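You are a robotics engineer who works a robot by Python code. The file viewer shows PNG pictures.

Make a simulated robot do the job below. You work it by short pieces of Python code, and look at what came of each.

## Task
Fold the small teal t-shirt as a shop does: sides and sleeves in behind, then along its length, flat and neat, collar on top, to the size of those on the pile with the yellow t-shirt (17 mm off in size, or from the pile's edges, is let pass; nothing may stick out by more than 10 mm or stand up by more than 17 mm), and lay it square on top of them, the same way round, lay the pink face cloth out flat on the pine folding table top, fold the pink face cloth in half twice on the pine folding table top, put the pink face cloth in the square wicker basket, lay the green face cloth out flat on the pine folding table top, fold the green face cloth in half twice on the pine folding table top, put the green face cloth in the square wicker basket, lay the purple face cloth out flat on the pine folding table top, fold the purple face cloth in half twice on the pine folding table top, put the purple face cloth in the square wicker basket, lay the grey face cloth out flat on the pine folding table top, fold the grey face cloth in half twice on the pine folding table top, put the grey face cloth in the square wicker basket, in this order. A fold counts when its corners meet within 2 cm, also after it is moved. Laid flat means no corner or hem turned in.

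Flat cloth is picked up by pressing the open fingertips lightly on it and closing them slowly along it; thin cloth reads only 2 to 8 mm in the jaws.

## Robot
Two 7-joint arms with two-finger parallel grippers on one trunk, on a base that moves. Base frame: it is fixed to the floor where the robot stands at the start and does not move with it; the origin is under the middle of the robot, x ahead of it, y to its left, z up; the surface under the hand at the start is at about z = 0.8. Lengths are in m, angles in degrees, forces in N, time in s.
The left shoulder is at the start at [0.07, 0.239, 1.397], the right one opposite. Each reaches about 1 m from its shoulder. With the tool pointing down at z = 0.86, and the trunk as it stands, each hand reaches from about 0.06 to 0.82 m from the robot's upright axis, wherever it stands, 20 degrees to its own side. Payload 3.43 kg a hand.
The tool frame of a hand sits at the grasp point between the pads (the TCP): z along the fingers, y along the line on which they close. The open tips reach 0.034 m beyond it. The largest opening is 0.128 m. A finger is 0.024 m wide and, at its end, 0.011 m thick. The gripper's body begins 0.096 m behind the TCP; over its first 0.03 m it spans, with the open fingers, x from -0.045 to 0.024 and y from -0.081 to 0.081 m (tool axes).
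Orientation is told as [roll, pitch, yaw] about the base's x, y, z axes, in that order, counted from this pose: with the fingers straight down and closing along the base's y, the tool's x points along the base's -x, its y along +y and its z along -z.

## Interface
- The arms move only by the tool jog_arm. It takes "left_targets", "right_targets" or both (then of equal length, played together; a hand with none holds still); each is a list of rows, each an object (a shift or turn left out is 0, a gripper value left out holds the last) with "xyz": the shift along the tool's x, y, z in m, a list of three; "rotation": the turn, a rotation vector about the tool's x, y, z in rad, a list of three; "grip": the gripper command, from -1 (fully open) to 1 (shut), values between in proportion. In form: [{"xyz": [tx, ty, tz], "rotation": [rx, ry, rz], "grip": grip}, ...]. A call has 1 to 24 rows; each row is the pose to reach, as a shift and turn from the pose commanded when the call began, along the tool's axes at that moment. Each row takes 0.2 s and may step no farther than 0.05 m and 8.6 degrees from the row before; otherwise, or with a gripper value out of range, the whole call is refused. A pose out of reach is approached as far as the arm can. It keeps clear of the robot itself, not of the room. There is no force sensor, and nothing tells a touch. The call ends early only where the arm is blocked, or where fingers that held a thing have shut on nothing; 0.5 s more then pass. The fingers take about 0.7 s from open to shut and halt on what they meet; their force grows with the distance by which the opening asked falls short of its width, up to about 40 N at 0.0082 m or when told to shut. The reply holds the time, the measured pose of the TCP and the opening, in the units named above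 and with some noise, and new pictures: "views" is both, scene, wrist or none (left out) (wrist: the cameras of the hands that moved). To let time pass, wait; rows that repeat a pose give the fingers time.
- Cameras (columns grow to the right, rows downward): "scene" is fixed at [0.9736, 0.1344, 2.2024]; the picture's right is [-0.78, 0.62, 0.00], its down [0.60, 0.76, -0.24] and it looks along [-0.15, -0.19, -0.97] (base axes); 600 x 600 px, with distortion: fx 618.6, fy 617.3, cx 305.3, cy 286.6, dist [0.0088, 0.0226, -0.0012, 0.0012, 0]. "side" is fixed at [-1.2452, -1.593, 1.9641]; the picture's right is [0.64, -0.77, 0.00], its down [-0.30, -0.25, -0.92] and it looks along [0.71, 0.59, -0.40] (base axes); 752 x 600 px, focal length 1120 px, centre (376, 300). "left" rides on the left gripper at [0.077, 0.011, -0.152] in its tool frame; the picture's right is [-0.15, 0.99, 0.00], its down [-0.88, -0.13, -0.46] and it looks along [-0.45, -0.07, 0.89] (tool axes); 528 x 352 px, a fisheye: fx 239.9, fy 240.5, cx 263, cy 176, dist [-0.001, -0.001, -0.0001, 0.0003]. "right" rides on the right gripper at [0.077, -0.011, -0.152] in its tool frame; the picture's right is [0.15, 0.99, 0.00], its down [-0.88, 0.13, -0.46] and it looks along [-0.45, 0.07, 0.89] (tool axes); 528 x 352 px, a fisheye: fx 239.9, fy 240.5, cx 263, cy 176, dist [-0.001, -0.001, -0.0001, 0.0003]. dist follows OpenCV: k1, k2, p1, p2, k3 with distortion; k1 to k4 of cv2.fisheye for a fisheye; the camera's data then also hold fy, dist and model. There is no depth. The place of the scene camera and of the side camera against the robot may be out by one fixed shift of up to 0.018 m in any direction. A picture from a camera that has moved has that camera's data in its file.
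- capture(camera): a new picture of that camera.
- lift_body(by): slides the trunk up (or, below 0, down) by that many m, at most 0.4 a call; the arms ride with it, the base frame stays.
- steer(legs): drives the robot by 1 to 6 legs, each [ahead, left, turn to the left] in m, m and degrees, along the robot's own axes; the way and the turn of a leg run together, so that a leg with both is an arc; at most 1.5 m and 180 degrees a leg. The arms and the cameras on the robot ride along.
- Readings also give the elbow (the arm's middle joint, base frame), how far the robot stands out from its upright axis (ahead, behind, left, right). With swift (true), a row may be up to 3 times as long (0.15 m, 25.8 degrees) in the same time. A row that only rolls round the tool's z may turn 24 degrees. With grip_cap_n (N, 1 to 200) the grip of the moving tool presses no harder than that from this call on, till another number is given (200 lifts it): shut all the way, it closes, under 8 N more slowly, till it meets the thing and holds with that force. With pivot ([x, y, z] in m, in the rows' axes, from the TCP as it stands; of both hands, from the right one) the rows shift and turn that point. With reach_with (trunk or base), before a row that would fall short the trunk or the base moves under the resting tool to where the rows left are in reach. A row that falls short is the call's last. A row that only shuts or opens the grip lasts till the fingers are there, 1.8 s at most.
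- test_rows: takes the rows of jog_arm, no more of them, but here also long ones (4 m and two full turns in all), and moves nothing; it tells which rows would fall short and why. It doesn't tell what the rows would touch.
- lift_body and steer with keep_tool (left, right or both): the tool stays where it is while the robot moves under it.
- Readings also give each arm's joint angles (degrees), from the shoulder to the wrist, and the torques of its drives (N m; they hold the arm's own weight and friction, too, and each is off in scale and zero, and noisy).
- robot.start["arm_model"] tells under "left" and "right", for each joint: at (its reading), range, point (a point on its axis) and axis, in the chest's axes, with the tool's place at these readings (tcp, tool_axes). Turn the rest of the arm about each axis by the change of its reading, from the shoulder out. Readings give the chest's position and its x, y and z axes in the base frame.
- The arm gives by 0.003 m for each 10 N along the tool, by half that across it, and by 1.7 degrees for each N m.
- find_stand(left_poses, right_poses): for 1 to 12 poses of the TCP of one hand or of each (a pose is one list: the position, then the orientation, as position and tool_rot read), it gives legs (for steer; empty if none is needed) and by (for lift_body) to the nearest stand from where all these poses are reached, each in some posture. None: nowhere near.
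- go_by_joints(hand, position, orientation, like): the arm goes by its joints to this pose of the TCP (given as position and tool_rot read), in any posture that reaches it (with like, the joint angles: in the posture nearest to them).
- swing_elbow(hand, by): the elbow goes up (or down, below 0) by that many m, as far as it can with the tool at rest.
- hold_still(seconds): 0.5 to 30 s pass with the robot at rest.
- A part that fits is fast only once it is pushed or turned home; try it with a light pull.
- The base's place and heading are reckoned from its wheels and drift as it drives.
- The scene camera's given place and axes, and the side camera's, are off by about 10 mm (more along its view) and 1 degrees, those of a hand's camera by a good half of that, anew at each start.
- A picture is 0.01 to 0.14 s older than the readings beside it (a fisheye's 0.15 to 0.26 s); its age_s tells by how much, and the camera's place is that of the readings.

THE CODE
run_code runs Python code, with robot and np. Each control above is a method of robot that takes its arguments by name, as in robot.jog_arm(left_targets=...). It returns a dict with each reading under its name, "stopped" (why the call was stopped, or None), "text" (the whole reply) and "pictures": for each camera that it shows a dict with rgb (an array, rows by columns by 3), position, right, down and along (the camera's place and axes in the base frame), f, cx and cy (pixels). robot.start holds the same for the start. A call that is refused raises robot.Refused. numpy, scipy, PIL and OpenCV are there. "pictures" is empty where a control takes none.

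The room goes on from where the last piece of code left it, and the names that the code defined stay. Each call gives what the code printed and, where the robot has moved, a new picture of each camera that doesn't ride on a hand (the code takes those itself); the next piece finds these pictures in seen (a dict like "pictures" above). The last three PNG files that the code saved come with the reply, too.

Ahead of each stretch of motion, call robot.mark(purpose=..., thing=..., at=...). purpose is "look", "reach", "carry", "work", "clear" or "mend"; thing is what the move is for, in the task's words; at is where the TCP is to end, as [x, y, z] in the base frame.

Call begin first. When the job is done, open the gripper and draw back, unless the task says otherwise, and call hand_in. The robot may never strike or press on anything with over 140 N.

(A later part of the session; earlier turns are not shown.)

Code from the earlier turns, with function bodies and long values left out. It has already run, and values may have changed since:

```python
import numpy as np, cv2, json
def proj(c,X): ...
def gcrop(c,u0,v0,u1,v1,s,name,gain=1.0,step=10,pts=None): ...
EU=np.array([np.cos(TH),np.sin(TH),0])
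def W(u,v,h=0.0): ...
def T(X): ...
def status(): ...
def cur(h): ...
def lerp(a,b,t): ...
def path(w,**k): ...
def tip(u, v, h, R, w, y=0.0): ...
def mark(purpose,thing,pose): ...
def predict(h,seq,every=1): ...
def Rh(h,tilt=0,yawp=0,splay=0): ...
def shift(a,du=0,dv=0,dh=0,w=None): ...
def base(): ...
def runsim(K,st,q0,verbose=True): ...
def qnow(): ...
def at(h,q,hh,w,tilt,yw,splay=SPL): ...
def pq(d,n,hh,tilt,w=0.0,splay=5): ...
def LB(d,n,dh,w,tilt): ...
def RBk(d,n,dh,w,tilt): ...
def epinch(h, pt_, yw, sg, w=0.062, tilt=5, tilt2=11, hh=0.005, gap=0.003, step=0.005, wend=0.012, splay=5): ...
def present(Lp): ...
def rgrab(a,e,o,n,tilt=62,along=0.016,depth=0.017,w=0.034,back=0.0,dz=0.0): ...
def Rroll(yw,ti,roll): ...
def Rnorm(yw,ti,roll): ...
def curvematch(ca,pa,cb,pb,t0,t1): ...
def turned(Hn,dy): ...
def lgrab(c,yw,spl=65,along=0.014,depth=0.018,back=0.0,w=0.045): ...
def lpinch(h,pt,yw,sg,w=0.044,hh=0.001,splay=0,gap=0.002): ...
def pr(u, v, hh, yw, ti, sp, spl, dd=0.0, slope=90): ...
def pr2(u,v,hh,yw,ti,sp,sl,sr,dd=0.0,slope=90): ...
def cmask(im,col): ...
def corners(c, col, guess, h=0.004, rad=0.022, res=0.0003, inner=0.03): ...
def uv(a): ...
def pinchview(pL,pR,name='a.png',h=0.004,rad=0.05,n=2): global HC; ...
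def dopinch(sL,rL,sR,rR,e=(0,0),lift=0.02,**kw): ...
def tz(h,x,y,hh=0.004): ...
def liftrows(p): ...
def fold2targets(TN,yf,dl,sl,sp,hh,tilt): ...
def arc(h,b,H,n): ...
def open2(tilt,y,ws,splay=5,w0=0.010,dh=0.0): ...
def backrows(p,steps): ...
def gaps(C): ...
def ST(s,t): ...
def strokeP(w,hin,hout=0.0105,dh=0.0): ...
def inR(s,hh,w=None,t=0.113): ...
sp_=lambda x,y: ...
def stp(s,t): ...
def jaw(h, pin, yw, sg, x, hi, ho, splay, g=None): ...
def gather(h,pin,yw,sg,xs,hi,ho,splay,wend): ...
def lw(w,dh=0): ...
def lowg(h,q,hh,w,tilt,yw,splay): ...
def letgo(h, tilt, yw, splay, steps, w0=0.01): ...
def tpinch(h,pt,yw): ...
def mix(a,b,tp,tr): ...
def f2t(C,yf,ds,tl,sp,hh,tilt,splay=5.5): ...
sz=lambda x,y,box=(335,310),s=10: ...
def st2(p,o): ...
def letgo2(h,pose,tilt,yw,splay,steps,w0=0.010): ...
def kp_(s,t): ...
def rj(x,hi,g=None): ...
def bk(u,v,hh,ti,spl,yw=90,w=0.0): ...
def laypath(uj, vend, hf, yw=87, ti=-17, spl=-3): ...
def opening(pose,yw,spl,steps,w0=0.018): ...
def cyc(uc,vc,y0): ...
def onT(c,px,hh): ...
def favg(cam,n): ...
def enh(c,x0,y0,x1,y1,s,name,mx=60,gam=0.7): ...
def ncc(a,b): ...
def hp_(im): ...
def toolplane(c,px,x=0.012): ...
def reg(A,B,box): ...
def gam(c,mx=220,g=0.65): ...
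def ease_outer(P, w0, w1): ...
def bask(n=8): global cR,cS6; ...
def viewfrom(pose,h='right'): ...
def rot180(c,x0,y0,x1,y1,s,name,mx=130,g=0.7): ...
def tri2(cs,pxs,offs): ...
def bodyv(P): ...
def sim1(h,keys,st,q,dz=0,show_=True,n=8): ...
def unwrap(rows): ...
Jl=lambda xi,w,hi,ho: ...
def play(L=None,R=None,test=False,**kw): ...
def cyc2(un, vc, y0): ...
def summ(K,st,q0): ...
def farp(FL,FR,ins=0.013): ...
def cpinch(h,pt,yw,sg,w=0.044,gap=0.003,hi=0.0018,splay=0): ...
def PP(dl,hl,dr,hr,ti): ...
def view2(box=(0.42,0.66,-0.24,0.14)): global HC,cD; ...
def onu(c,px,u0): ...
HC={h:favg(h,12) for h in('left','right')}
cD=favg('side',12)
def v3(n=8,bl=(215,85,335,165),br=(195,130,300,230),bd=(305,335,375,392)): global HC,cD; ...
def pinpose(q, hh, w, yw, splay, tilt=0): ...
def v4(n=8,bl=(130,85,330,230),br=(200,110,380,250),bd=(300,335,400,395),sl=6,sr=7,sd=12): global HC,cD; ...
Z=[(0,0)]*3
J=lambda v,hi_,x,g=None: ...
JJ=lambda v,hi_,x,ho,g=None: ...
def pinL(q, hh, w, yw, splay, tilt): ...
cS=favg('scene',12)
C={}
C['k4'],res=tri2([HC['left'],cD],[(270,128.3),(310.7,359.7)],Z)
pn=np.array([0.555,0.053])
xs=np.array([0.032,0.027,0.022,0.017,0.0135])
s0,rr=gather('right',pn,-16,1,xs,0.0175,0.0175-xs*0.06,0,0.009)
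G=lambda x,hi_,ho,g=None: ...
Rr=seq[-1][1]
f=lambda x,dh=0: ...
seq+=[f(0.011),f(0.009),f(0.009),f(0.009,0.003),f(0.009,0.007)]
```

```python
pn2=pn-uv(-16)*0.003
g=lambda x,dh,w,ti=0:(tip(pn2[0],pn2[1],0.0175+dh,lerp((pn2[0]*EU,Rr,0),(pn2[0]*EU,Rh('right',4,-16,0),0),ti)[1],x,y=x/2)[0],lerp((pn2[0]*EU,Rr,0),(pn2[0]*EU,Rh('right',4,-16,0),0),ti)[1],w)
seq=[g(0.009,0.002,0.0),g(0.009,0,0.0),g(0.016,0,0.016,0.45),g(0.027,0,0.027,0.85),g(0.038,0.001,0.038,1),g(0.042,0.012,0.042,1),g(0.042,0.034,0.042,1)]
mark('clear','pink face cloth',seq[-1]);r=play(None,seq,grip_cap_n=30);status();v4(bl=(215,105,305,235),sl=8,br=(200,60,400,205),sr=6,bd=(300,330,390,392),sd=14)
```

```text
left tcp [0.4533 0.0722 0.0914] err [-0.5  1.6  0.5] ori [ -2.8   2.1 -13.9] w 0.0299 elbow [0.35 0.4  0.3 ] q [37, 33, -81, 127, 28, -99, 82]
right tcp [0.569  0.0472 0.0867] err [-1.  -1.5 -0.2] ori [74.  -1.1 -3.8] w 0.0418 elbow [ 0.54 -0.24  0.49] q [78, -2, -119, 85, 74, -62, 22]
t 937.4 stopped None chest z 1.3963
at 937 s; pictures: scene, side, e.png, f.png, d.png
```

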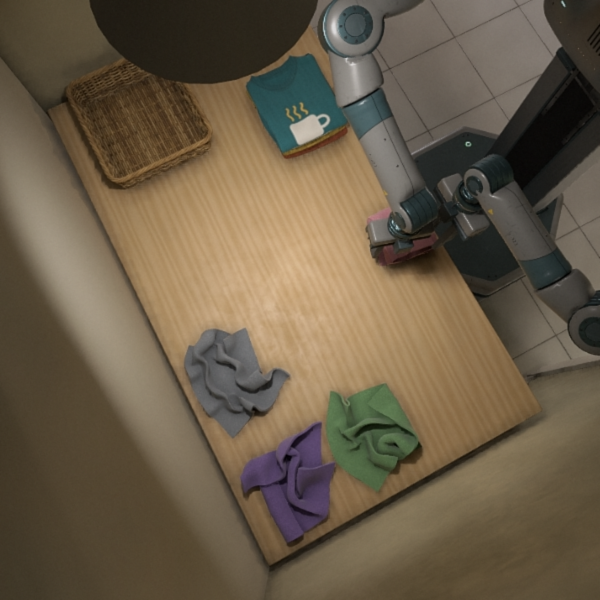

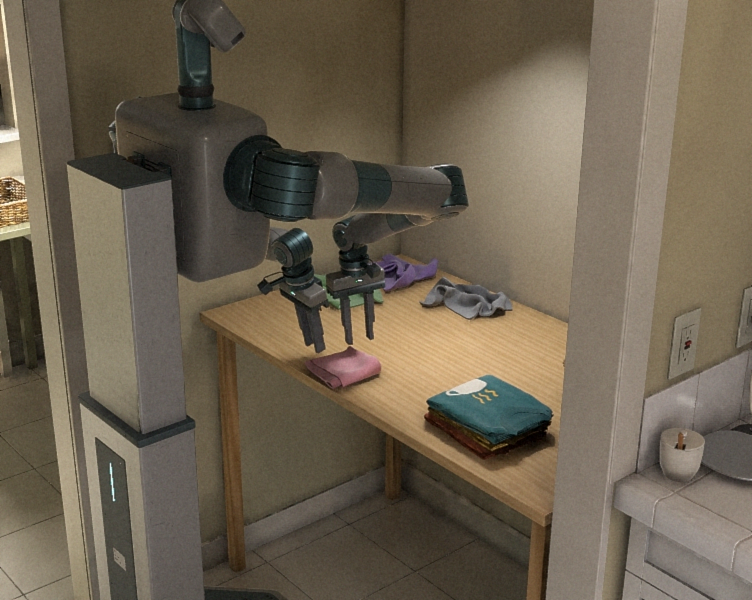

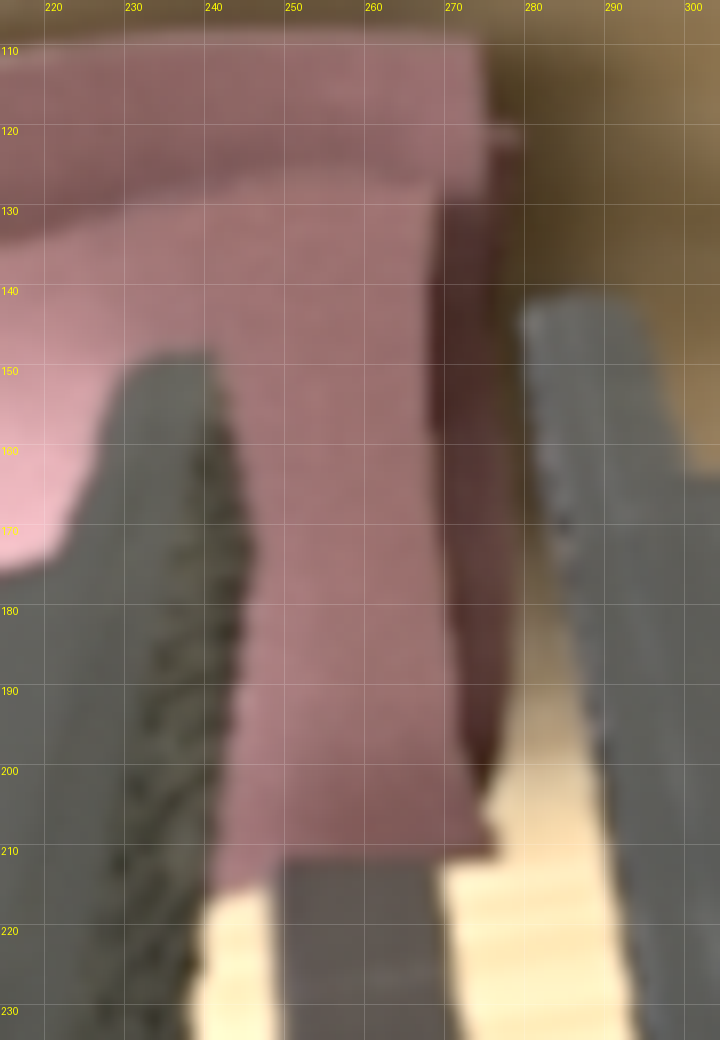

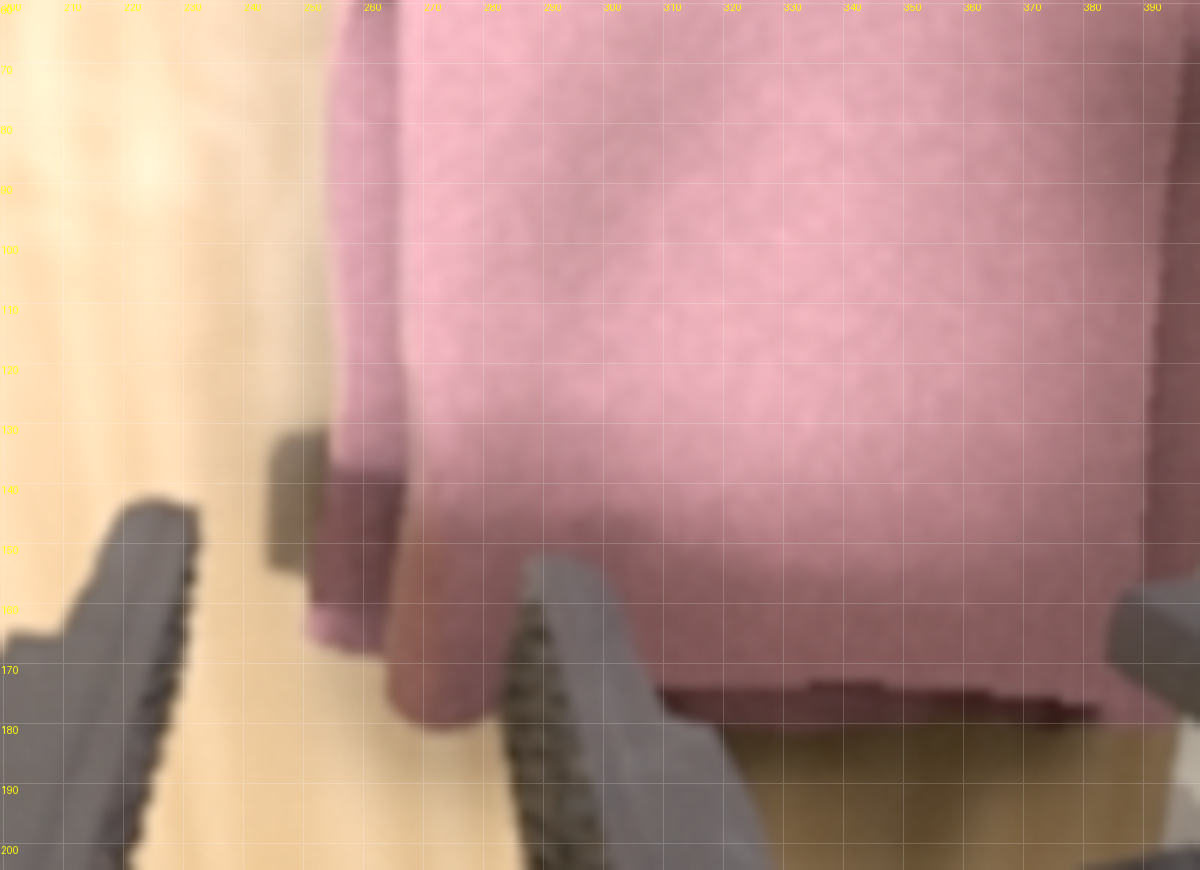

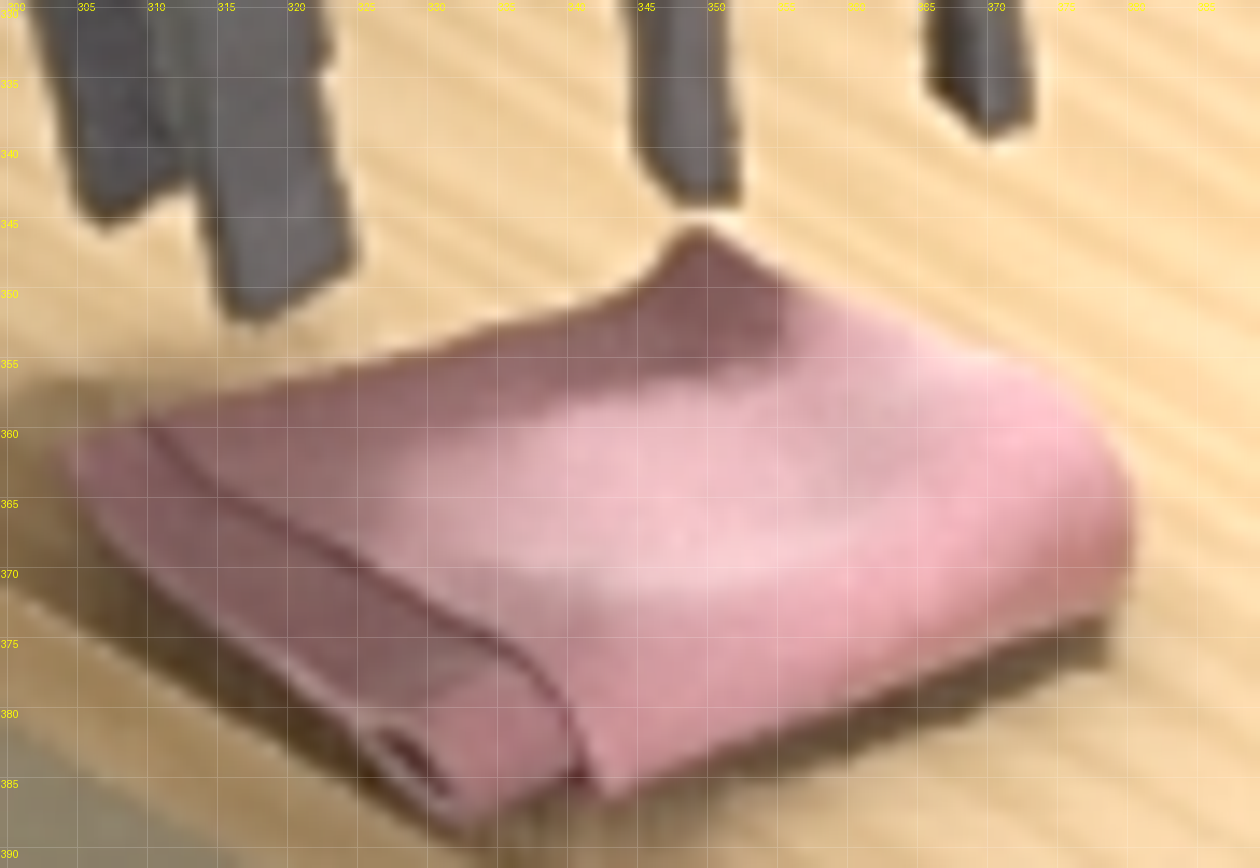

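```python
gcrop(gam(HC['left'],130,0.7),255,100,295,150,22,'e.png',1.0,5)
gcrop(gam(cD,130,0.7),297,350,327,375,36,'d.png',1.0,5)
C={}
C['k3'],res=tri2([HC['left'],cD],[(274.3,108.8),(303.5,362)],Z);print(C['k3'],res)
C['k4'],res=tri2([HC['left'],cD],[(269.3,127.7),(309.8,359.3)],Z);print(C['k4'],res)
C['k2']=onT(HC['left'],(280,120.5),0.012);print(C['k2']);C['k1']=C['k2']+[-0.003,-0.0084,-0.009];gaps(C)
```

```text
[0.4406 0.0905 0.019 ] [0.0011, 0.0011]
[0.4546 0.0831 0.0249] [0.0001, 0.0001]
[0.45629289 0.09464805 0.012     ]
k3 k4 xy 15.8 3d 16.9 | k3 k2 xy 16.2 3d 17.7 | k3 k1 xy 13.4 3d 20.9 | k4 k2 xy 11.7 3d 17.4 | k4 k1 xy 3.4 3d 22.2 | k2 k1 xy 8.9 3d 12.7 |
at 937 s; pictures: e.png, d.png
```

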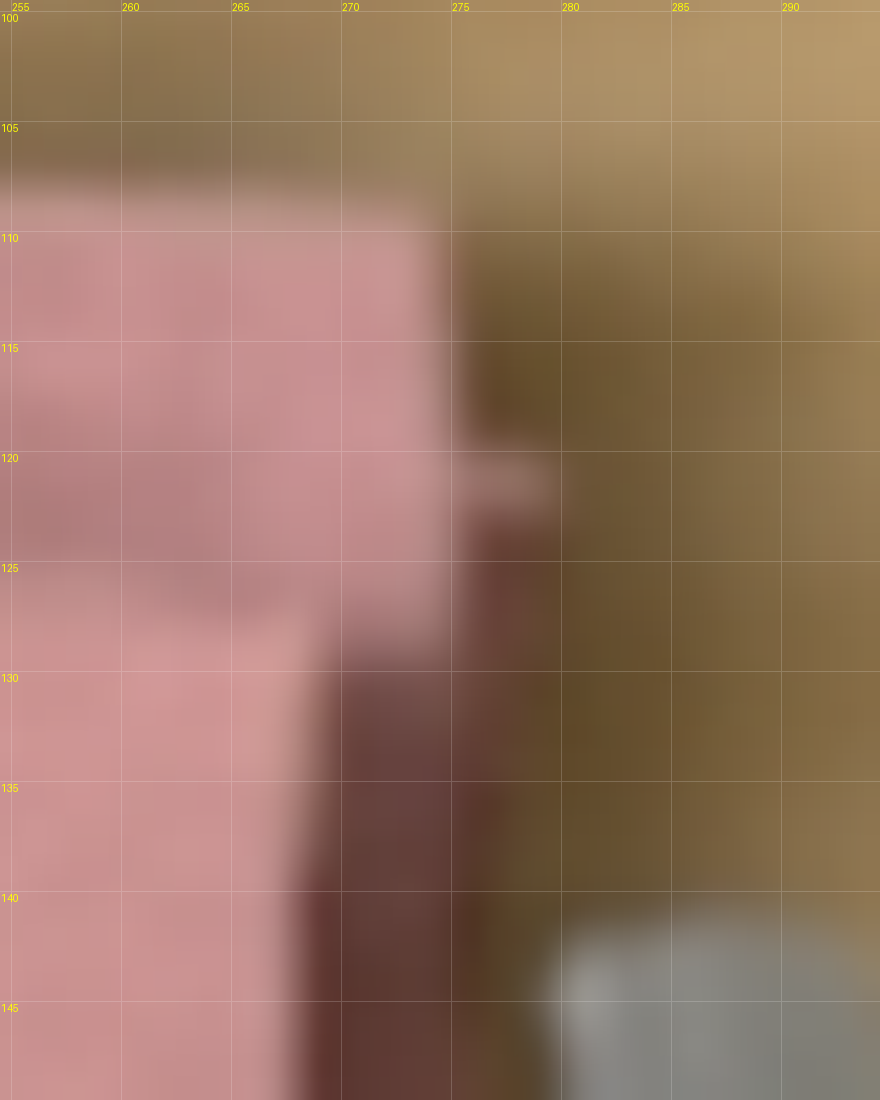

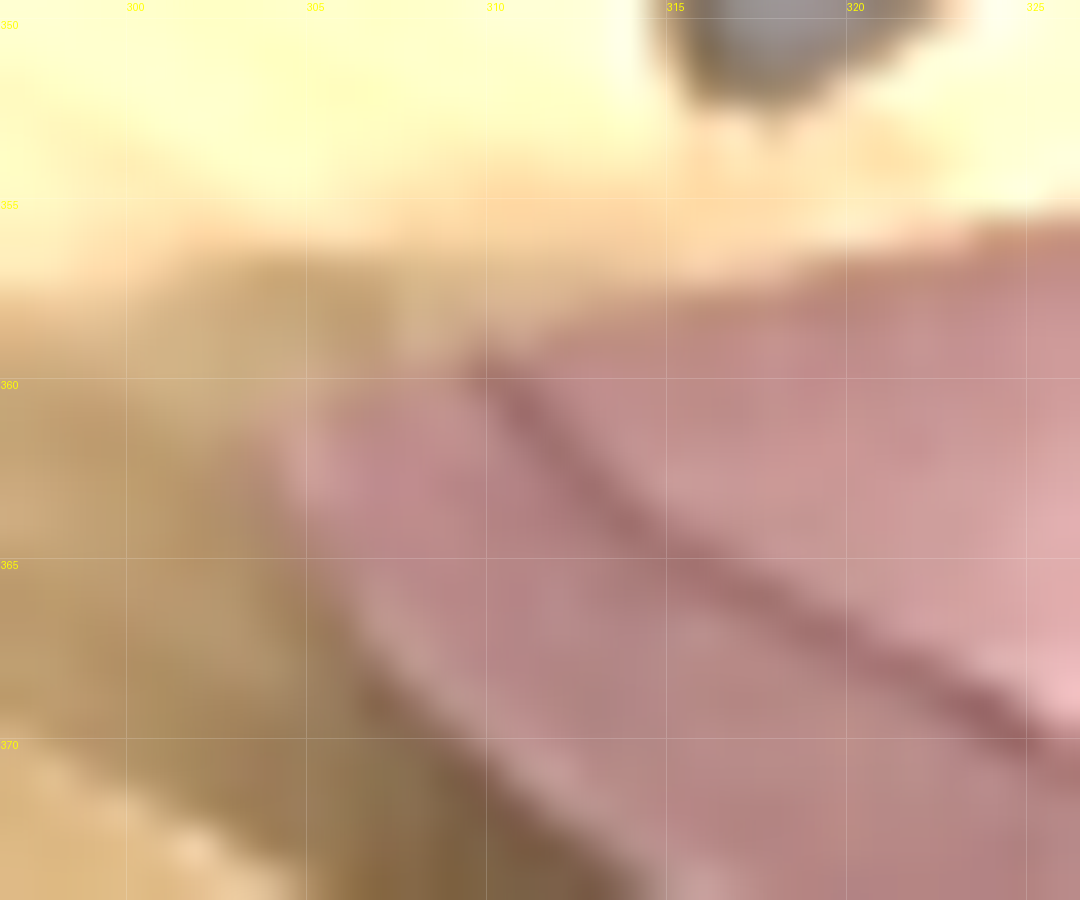

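```python
st=base();q=qnow();print(st)
for vj,psi in((0.06,10),(0.06,0),(0.0,5),(0.0,0),(-0.04,0),(-0.04,5)):
    dv=vj-0.062
    K=[('now',(cur('left'),cur('right'))),
       ('via',(at('left',(0.525,0.022),0.05,0.04,0,84,2),at('right',(0.53,-0.14),0.11,0.06,15,15,0))),
       ('press',(at('left',(0.525,0.022),0.015,0.04,0,84,2),at('right',(0.44,-0.17),0.10,0.07,45,20,0))),
       ('slid',(at('left',(0.467,0.022+dv),0.015,0.04,0,84,2),at('right',(0.36,vj-0.03),0.025,0.075,75,psi+5,0))),
       ('grip',(at('left',(0.467,0.022+dv),0.015,0.04,0,84,2),at('right',(0.423,vj),0.005,0.075,80,psi,0)))]
    print(vj,psi);runsim(K,st,q)
```

```text
(np.float64(0.052026262913767385), np.float64(-0.05399687661839151), np.float64(0.8525696416601711))
0.06 10
now    | l el [0.35 0.4  0.3 ] q [37, 33, -81, 126, 28, -98, 81]  | r el [ 0.54 -0.24  0.49] q [77, -2, -119, 84, 75, -62, 21]  gap 0.050
via    | l el [0.4  0.34 0.32] q [44, 25, -76, 107, 47, -94, 68]  | r el [ 0.54 -0.42  0.57] q [89, 21, -133, 123, 45, -59, 16]  gap 0.086
press  | l el [0.39 0.34 0.3 ] q [42, 24, -77, 103, 44, -90, 67]  | r el [ 0.48 -0.46  0.42] q [67, 26, -146, 139, -16, -95, 31]  gap 0.208
slid   | l el [0.37 0.35 0.29] q [38, 26, -79, 111, 41, -93, 73]  | r el [ 0.33 -0.26  0.22] q [32, -1, -138, 96, -42, -115, 27]  gap 0.189
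grip   | l el [0.37 0.35 0.29] q [38, 26, -79, 111, 41, -93, 73]  | r el [ 0.33 -0.23  0.22] q [31, -5, -134, 81, -40, -109, 32]  gap 0.155
0.06 0
now    | l el [0.35 0.4  0.3 ] q [37, 33, -81, 126, 28, -98, 81]  | r el [ 0.54 -0.24  0.49] q [77, -2, -119, 84, 75, -62, 21]  gap 0.050
via    | l el [0.4  0.34 0.32] q [44, 25, -76, 107, 47, -94, 68]  | r el [ 0.54 -0.42  0.57] q [89, 21, -133, 123, 45, -59, 16]  gap 0.086
press  | l el [0.39 0.34 0.3 ] q [42, 24, -77, 103, 44, -90, 67]  | r el [ 0.48 -0.46  0.42] q [67, 26, -146, 139, -16, -95, 31]  gap 0.208
slid   | l el [0.37 0.35 0.29] q [38, 26, -79, 111, 41, -93, 73]  | r el [ 0.28 -0.26  0.2 ] q [23, 0, -126, 91, -48, -114, 21]  gap 0.192
grip   | l el [0.37 0.35 0.29] q [38, 26, -79, 111, 41, -93, 73]  | r el [ 0.27 -0.22  0.2 ] q [23, -6, -121, 74, -46, -109, 27]  gap 0.160
0.0 5
now    | l el [0.35 0.4  0.3 ] q [37, 33, -81, 126, 28, -98, 81]  | r el [ 0.54 -0.24  0.49] q [77, -2, -119, 84, 75, -62, 21]  gap 0.050
via    | l el [0.4  0.34 0.32] q [44, 25, -76, 107, 47, -94, 68]  | r el [ 0.54 -0.42  0.57] q [89, 21, -133, 123, 45, -59, 16]  gap 0.086
press  | l el [0.39 0.34 0.3 ] q [42, 24, -77, 103, 44, -90, 67]  | r el [ 0.48 -0.46  0.42] q [67, 26, -146, 139, -16, -95, 31]  gap 0.208
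slid   | l el [0.39 0.29 0.28] q [39, 18, -80, 107, 40, -95, 75]  | r el [ 0.31 -0.32  0.21] q [28, 7, -133, 99, -49, -115, 24]  gap 0.191
grip   | l el [0.39 0.29 0.28] q [39, 18, -80, 107, 40, -95, 75]  | r el [ 0.31 -0.28  0.21] q [28, 2, -128, 85, -47, -111, 29]  gap 0.158
0.0 0
now    | l el [0.35 0.4  0.3 ] q [37, 33, -81, 126, 28, -98, 81]  | r el [ 0.54 -0.24  0.49] q [77, -2, -119, 84, 75, -62, 21]  gap 0.050
via    | l el [0.4  0.34 0.32] q [44, 25, -76, 107, 47, -94, 68]  | r el [ 0.54 -0.42  0.57] q [89, 21, -133, 123, 45, -59, 16]  gap 0.086
press  | l el [0.39 0.34 0.3 ] q [42, 24, -77, 103, 44, -90, 67]  | r el [ 0.48 -0.46  0.42] q [67, 26, -146, 139, -16, -95, 31]  gap 0.208
slid   | l el [0.39 0.29 0.28] q [39, 18, -80, 107, 40, -95, 75]  | r el [ 0.28 -0.32  0.2 ] q [23, 8, -126, 97, -52, -114, 22]  gap 0.192
grip   | l el [0.39 0.29 0.28] q [39, 18, -80, 107, 40, -95, 75]  | r el [ 0.28 -0.28  0.2 ] q [23, 2, -121, 83, -50, -110, 27]  gap 0.160
-0.04 0
now    | l el [0.35 0.4  0.3 ] q [37, 33, -81, 126, 28, -98, 81]  | r el [ 0.54 -0.24  0.49] q [77, -2, -119, 84, 75, -62, 21]  gap 0.050
via    | l el [0.4  0.34 0.32] q [44, 25, -76, 107, 47, -94, 68]  | r el [ 0.54 -0.42  0.57] q [89, 21, -133, 123, 45, -59, 16]  gap 0.086
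press  | l el [0.39 0.34 0.3 ] q [42, 24, -77, 103, 44, -90, 67]  | r el [ 0.48 -0.46  0.42] q [67, 26, -146, 139, -16, -95, 31]  gap 0.208
slid   | l el [0.39 0.25 0.27] q [39, 13, -81, 103, 39, -95, 76]  | r el [ 0.28 -0.36  0.2 ] q [24, 13, -127, 101, -55, -114, 23]  gap 0.192
grip   | l el [0.39 0.25 0.27] q [39, 13, -81, 103, 39, -95, 76]  | r el [ 0.29 -0.31  0.2 ] q [24, 7, -122, 87, -52, -111, 27]  gap 0.160
-0.04 5
now    | l el [0.35 0.4  0.3 ] q [37, 33, -81, 126, 28, -98, 81]  | r el [ 0.54 -0.24  0.49] q [77, -2, -119, 84, 75, -62, 21]  gap 0.050
via    | l el [0.4  0.34 0.32] q [44, 25, -76, 107, 47, -94, 68]  | r el [ 0.54 -0.42  0.57] q [89, 21, -133, 123, 45, -59, 16]  gap 0.086
press  | l el [0.39 0.34 0.3 ] q [42, 24, -77, 103, 44, -90, 67]  | r el [ 0.48 -0.46  0.42] q [67, 26, -146, 139, -16, -95, 31]  gap 0.208
slid   | l el [0.39 0.25 0.27] q [39, 13, -81, 103, 39, -95, 76]  | r el [ 0.31 -0.36  0.22] q [28, 12, -134, 102, -52, -115, 26]  gap 0.191
grip   | l el [0.39 0.25 0.27] q [39, 13, -81, 103, 39, -95, 76]  | r el [ 0.31 -0.32  0.21] q [28, 7, -129, 89, -49, -111, 30]  gap 0.158
at 937 s; pictures: none, as the robot has not moved
```

```python
Pp=at('left',(0.520,0.022),0.0150,0.04,0,83,2);Ps=at('left',(0.465,0.020),0.0150,0.04,0,88,2)
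Rw=at('right',(0.342,0.045),0.004,0.075,73,5,0)
sR=path([cur('right'),at('right',(0.55,-0.04),0.085,0.05,12,5,0),at('right',(0.46,-0.07),0.095,0.065,38,22,0),at('right',(0.36,-0.02),0.055,0.075,64,16,0),Rw],step=0.04,ang=7.5)
aL=path([cur('left'),shift(Pp,-0.012,0.012,0.04),shift(Pp,dh=0.018),shift(Pp,dh=0.003)],step=0.02)+[Pp]
n=len(sR);sl=[lerp(Pp,Ps,t) for t in(0.06,0.22,0.42,0.62,0.81,0.95,1)]
sL=[cur('left')]*3+aL;sL+=[Pp]*max(0,n-5-len(sL))+sl
print(n,len(aL),len(sL));predict('left',sL);predict('right',sR);play(sL,sR,test=True)
def lowest(P): return min((T(P[0]+P[1]@np.array([x,y*(P[2]/2+0.011),0.034])) for x in(-0.012,0.012) for y in(-1,1)),key=lambda t:t[2])
for p in sR: print(lowest(p).round(3),end=' ')
```

```text
14 8 18
left elbow v range 0.34 0.4 h min 0.29 end [0.37 0.35 0.29] q [38, 26, -78, 112, 40, -93, 77] res 0.0002
right elbow v range -0.33 -0.24 h min 0.2 end [ 0.27 -0.24  0.2 ] q [22, -3, -129, 87, -43, -115, 25] res 0.0002
test 18 rows: every row is in reach
[0.534 0.029 0.055] [ 0.527 -0.003  0.063] [ 0.517 -0.032  0.07 ] [ 0.503 -0.054  0.073] [ 0.485 -0.068  0.073] [ 0.466 -0.078  0.071] [ 0.445 -0.083  0.066] [ 0.422 -0.081  0.058] [ 0.39  -0.049  0.045] [ 0.367 -0.034  0.03 ] [ 0.346 -0.013  0.012] [ 0.334  0.013 -0.009] [ 0.329  0.041 -0.031] [ 0.327  0.056 -0.042]
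at 937 s; pictures: scene, side
```

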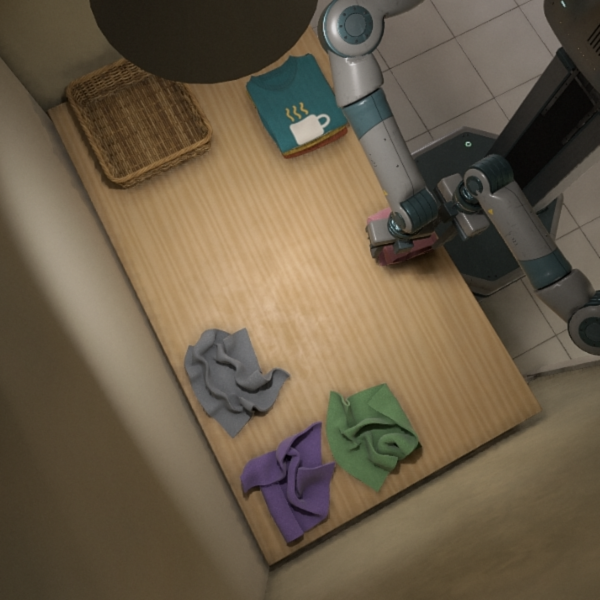

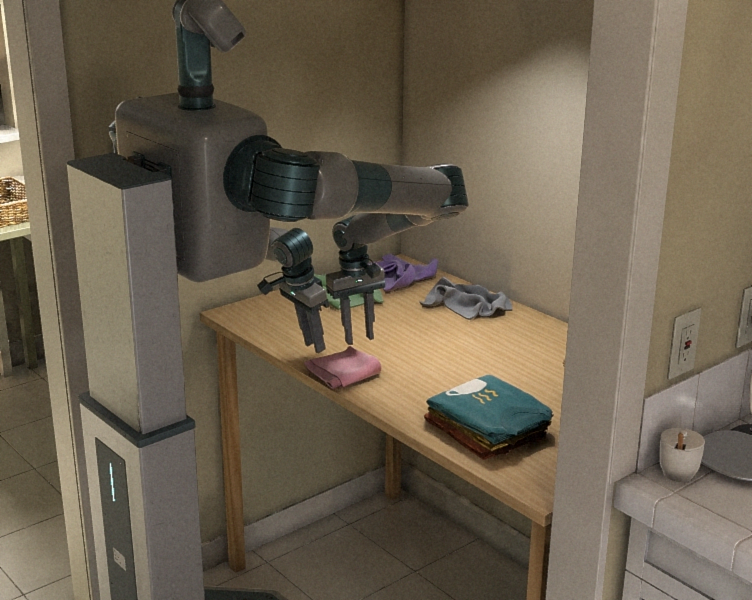

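```python
from scipy.spatial import cKDTree
def handpts(h,P):
    p,R,w=P;g=lambda a,b,n:np.linspace(a,b,n)
    pts=[[x,y,z] for x in g(-0.045,0.024,4) for y in g(-0.081,0.081,9) for z in(-0.096,-0.126)]
    pts+=[[0.04*np.cos(a)-0.005,0.04*np.sin(a),z] for a in g(0,6.28,9) for z in(-0.15,-0.18,-0.21,-0.25)]
    pts+=[[0.077+dx,(0.011 if h=='left' else -0.011)+dy,-0.152+dz] for dx in(-0.018,0.018) for dy in(-0.018,0.018) for dz in(-0.025,0.005)]
    pts+=[[x,s*(w/2+t),z] for x in(-0.012,0.012) for s in(-1,1) for t in(0,0.014) for z in g(-0.09,0.034,7)]
    return p+np.array(pts)@R.T
def hgap(sL,sR):
    n=max(len(sL),len(sR));a=list(sL)+[sL[-1]]*(n-len(sL));b=list(sR)+[sR[-1]]*(n-len(sR))
    return np.array([cKDTree(handpts('left',x)).query(handpts('right',y))[0].min() for x,y in zip(a,b)]).round(3)
print(hgap(sL,sR))
sL=[cur('left')]*5+aL+sl;print(hgap(sL,sR))
```

```text
[0.014 0.009 0.003 0.012 0.008 0.009 0.012 0.033 0.047 0.069 0.098 0.118
 0.13  0.127 0.116 0.105 0.097 0.094]
[0.014 0.009 0.003 0.013 0.01  0.007 0.014 0.024 0.049 0.078 0.104 0.122
 0.14  0.146 0.138 0.127 0.116 0.105 0.097 0.094]
at 937 s; pictures: none, as the robot has not moved
```

```python
sR=path([cur('right'),at('right',(0.582,-0.03),0.07,0.048,4,-8,0),at('right',(0.555,-0.135),0.09,0.058,16,10,0),at('right',(0.44,-0.135),0.095,0.068,43,22,0),at('right',(0.355,-0.04),0.05,0.075,66,15,0),Rw],step=0.042,ang=7.8)
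sL=[cur('left')]*5+aL+sl;print(len(sR),len(sL),hgap(sL,sR));predict('right',sR);play(sL,sR,test=True)
for p in sR: print(lowest(p).round(3),end=' ')
```

```text
15 20 [0.015 0.014 0.012 0.036 0.069 0.075 0.067 0.07  0.076 0.076 0.088 0.109
 0.126 0.14  0.138 0.127 0.116 0.105 0.097 0.094]
right elbow v range -0.43 -0.24 h min 0.2 end [ 0.26 -0.24  0.2 ] q [22, -3, -128, 87, -44, -114, 25] res 0.0001
test 20 rows: every row is in reach
[0.546 0.047 0.055] [ 0.542 -0.019  0.063] [ 0.538 -0.062  0.07 ] [ 0.53  -0.105  0.074] [ 0.514 -0.135  0.075] [ 0.491 -0.151  0.074] [ 0.465 -0.157  0.07 ] [ 0.437 -0.154  0.065] [ 0.41  -0.141  0.055] [ 0.376 -0.094  0.04 ] [ 0.356 -0.065  0.023] [ 0.34  -0.032  0.005] [ 0.331  0.002 -0.014] [ 0.328  0.038 -0.033] [ 0.327  0.056 -0.042]
at 937 s; pictures: scene, side
```

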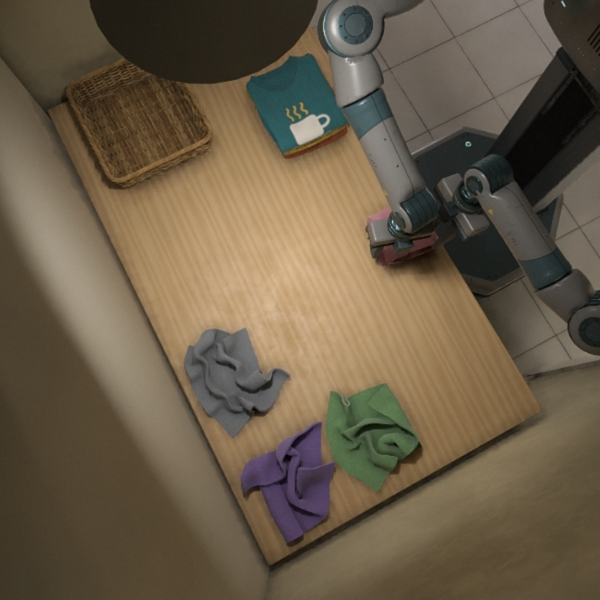

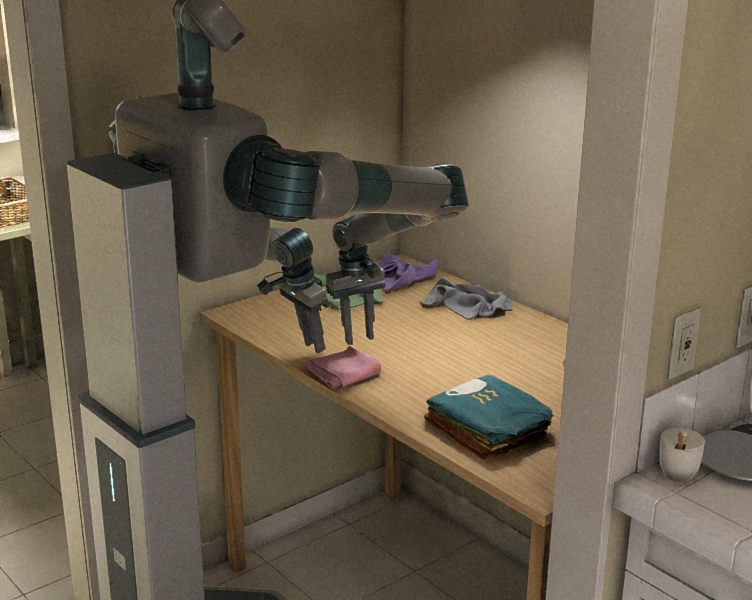

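```python
mark('reach','pink face cloth',Rw);r=play(sL,sR);status();v4(bl=(150,20,380,220),sl=5,br=(150,60,380,230),sr=5,bd=(250,320,390,420),sd=9)
```

```text
left tcp [0.4646 0.0213 0.0509] err [0.8 1.2 1.9] ori [-2.1 -0.1 -2.4] w 0.0389 elbow [0.37 0.35 0.29] q [38, 26, -79, 113, 40, -94, 77]
right tcp [0.3091 0.0407 0.0131] err [-0.5 -1.4 -0.8] ori [ 91.8   4.8 -72.9] w 0.0757 elbow [ 0.17 -0.29  0.17] q [8, 4, -108, 87, -65, -98, 13]
t 942.4 stopped None chest z 1.3964
at 942 s; pictures: scene, side, e.png, f.png, d.png
```

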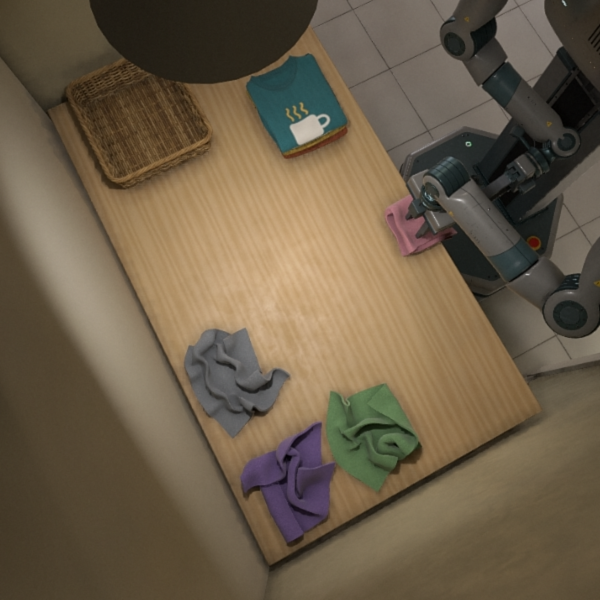

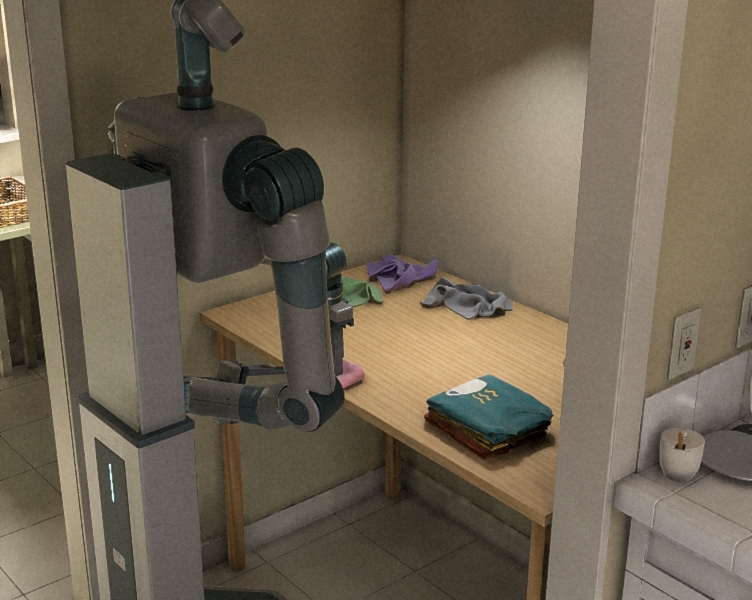

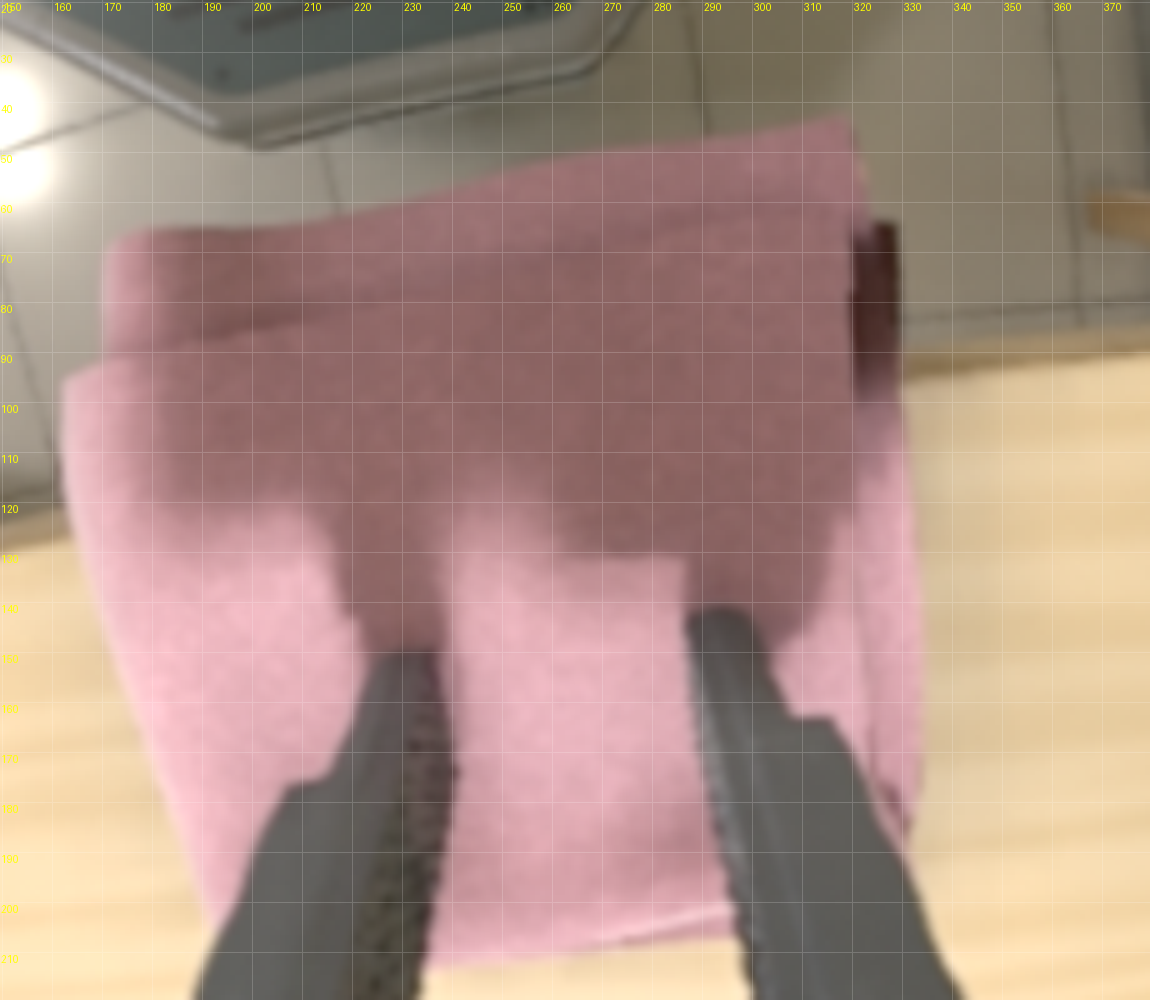

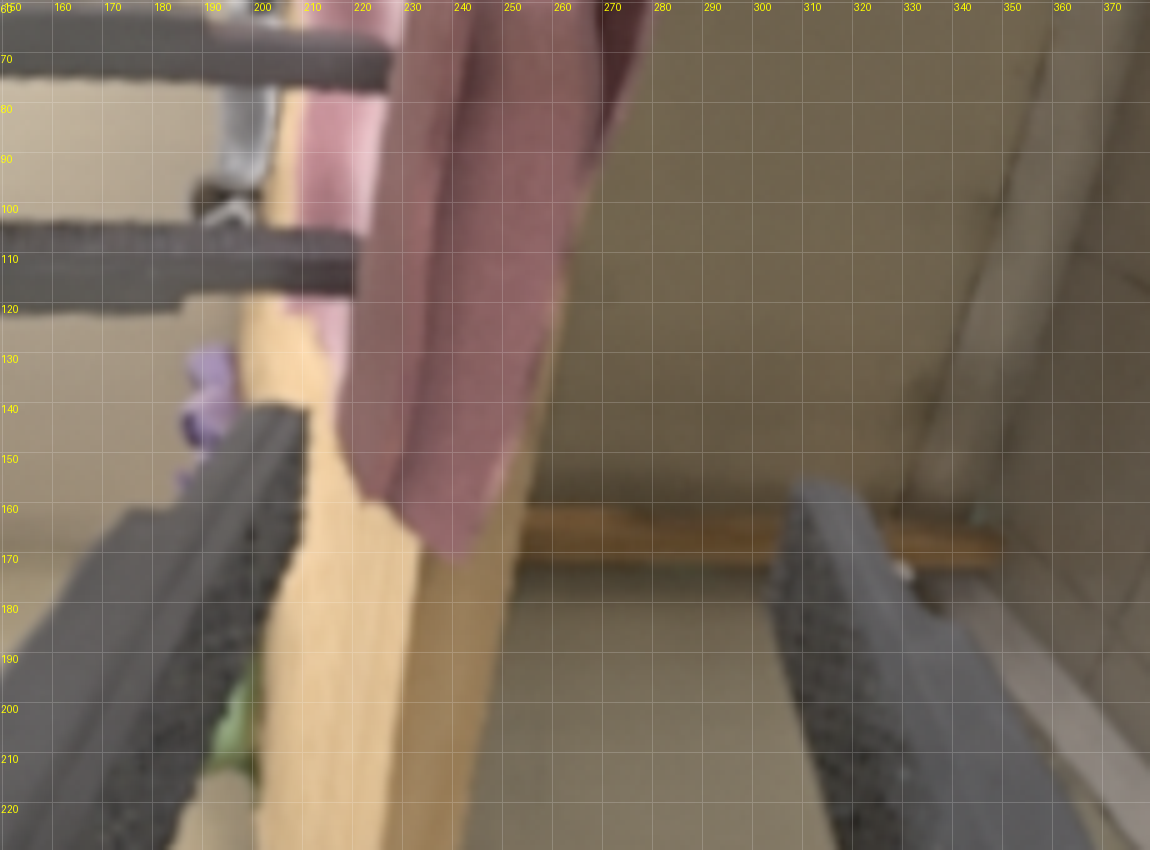

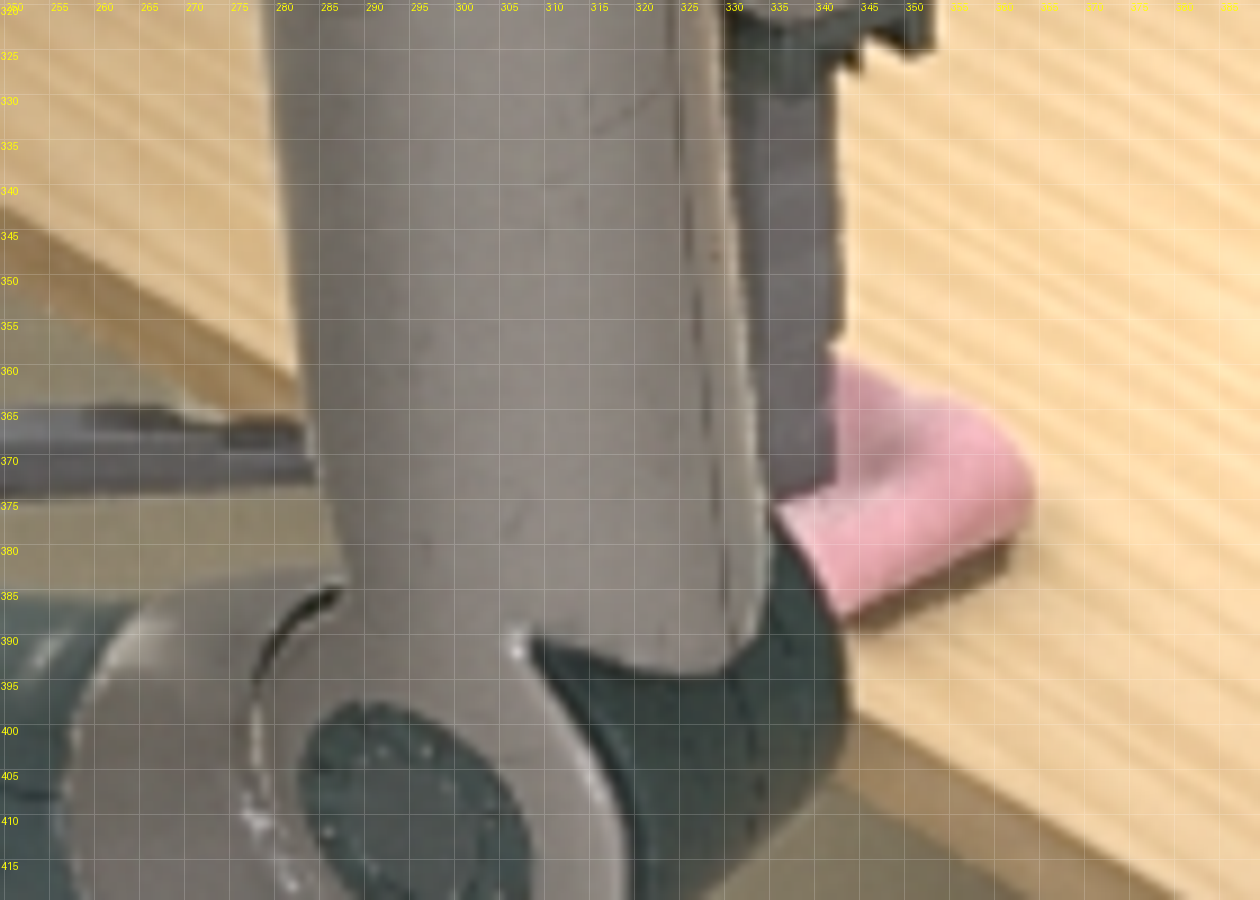

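```python
cL=HC['left'];cR=HC['right']
print('edge',onT(cL,(335,94.5),0.0013).round(4),onT(cL,(375,90),0.0013).round(4),onT(cL,(155,128),0.0013).round(4))
print('k3',tri2([cL,cR],[(320,43),(242,171.5)],Z),'k4',tri2([cL,cR],[(319,60.5),(224,160)],Z))
print('k2',onT(cL,(329,64),0.008).round(4))
for px,hh in(((280,49),0.003),((280,64),0.010),((240,57),0.0),((240,74),0.01),((172,68),0.0),((163,96),0.008),((270,209),0.02),((330,185),0.02)): print(px,onT(cL,px,hh).round(4))
print(proj(cR,W(0.427,0.10,0.0013)),proj(cR,W(0.427,0.15,0.0013)),proj(cR,W(0.427,0.15,-0.018)))
for ti in(73,76):
  G0=at('right',(0.4215,0.052),0.007,0.075,ti,2,0);print(T(G0[0]+G0[1]@np.array([0,0.0375,0.034])).round(4),T(G0[0]+G0[1]@np.array([0,-0.0375,0.034])).round(4))
```

```text
edge [0.427  0.0886 0.0013] [0.4267 0.1256 0.0013] [ 0.4252 -0.0697  0.0013]
k3 (array([0.3841, 0.0804, 0.0006]), [0.0014, 0.0014]) k4 (array([0.3966, 0.0741, 0.0179]), [0.001, 0.001])
k2 [0.4005 0.0847 0.008 ]
(280, 49) [0.3841 0.0495 0.003 ]
(280, 64) [0.3954 0.0471 0.01  ]
(240, 57) [0.3846 0.0181 0.    ]
(240, 74) [0.3973 0.0164 0.01  ]
(172, 68) [ 0.379  -0.0383  0.    ]
(163, 96) [ 0.3991 -0.0494  0.008 ]
(270, 209) [0.5166 0.018  0.02  ]
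(330, 185) [0.5012 0.0743 0.02  ]
[[231.50673997 167.23850984]] [[227.14204481 199.61210195]] [[241.24141275 199.30215569]]
[ 0.4105  0.0516 -0.0289] [0.4325 0.0524 0.0429]
[ 0.4124  0.0517 -0.0294] [0.4306 0.0523 0.0434]
at 942 s; pictures: none, as the robot has not moved
```

```python
Gp=lambda u,w,ti=79:at('right',(u+0.0005,0.0535),0.0085,w,ti,2,0)
seq=[lerp(cur('right'),Gp(0.40,0.066),t) for t in(0.2,0.58,1)]+[Gp(0.416,0.060),Gp(0.423,0.052),Gp(0.423,0.042),Gp(0.423,0.032),Gp(0.423,0.023),Gp(0.423,0.0),Gp(0.423,0.0)]
mark('reach','pink face cloth',seq[-1]);r=play(None,seq,grip_cap_n=10);status();v4(bl=(150,20,380,220),sl=5,br=(190,20,340,220),sr=6,bd=(250,320,390,420),sd=9)
```

```text
left tcp [0.4644 0.0213 0.0509] err [0.6 1.3 1.9] ori [-2.1 -0.1 -2.3] w 0.0389 elbow [0.37 0.35 0.29] q [38, 26, -79, 113, 40, -94, 77]
right tcp [0.3896 0.0514 0.0142] err [-0.5 -0.9 -0.8] ori [ 90.5   1.9 -79.1] w 0.0133 elbow [ 0.21 -0.27  0.18] q [12, 1, -104, 79, -65, -96, 17]
t 947.7 stopped None chest z 1.3967
at 948 s; pictures: scene, side, e.png, f.png, d.png
```

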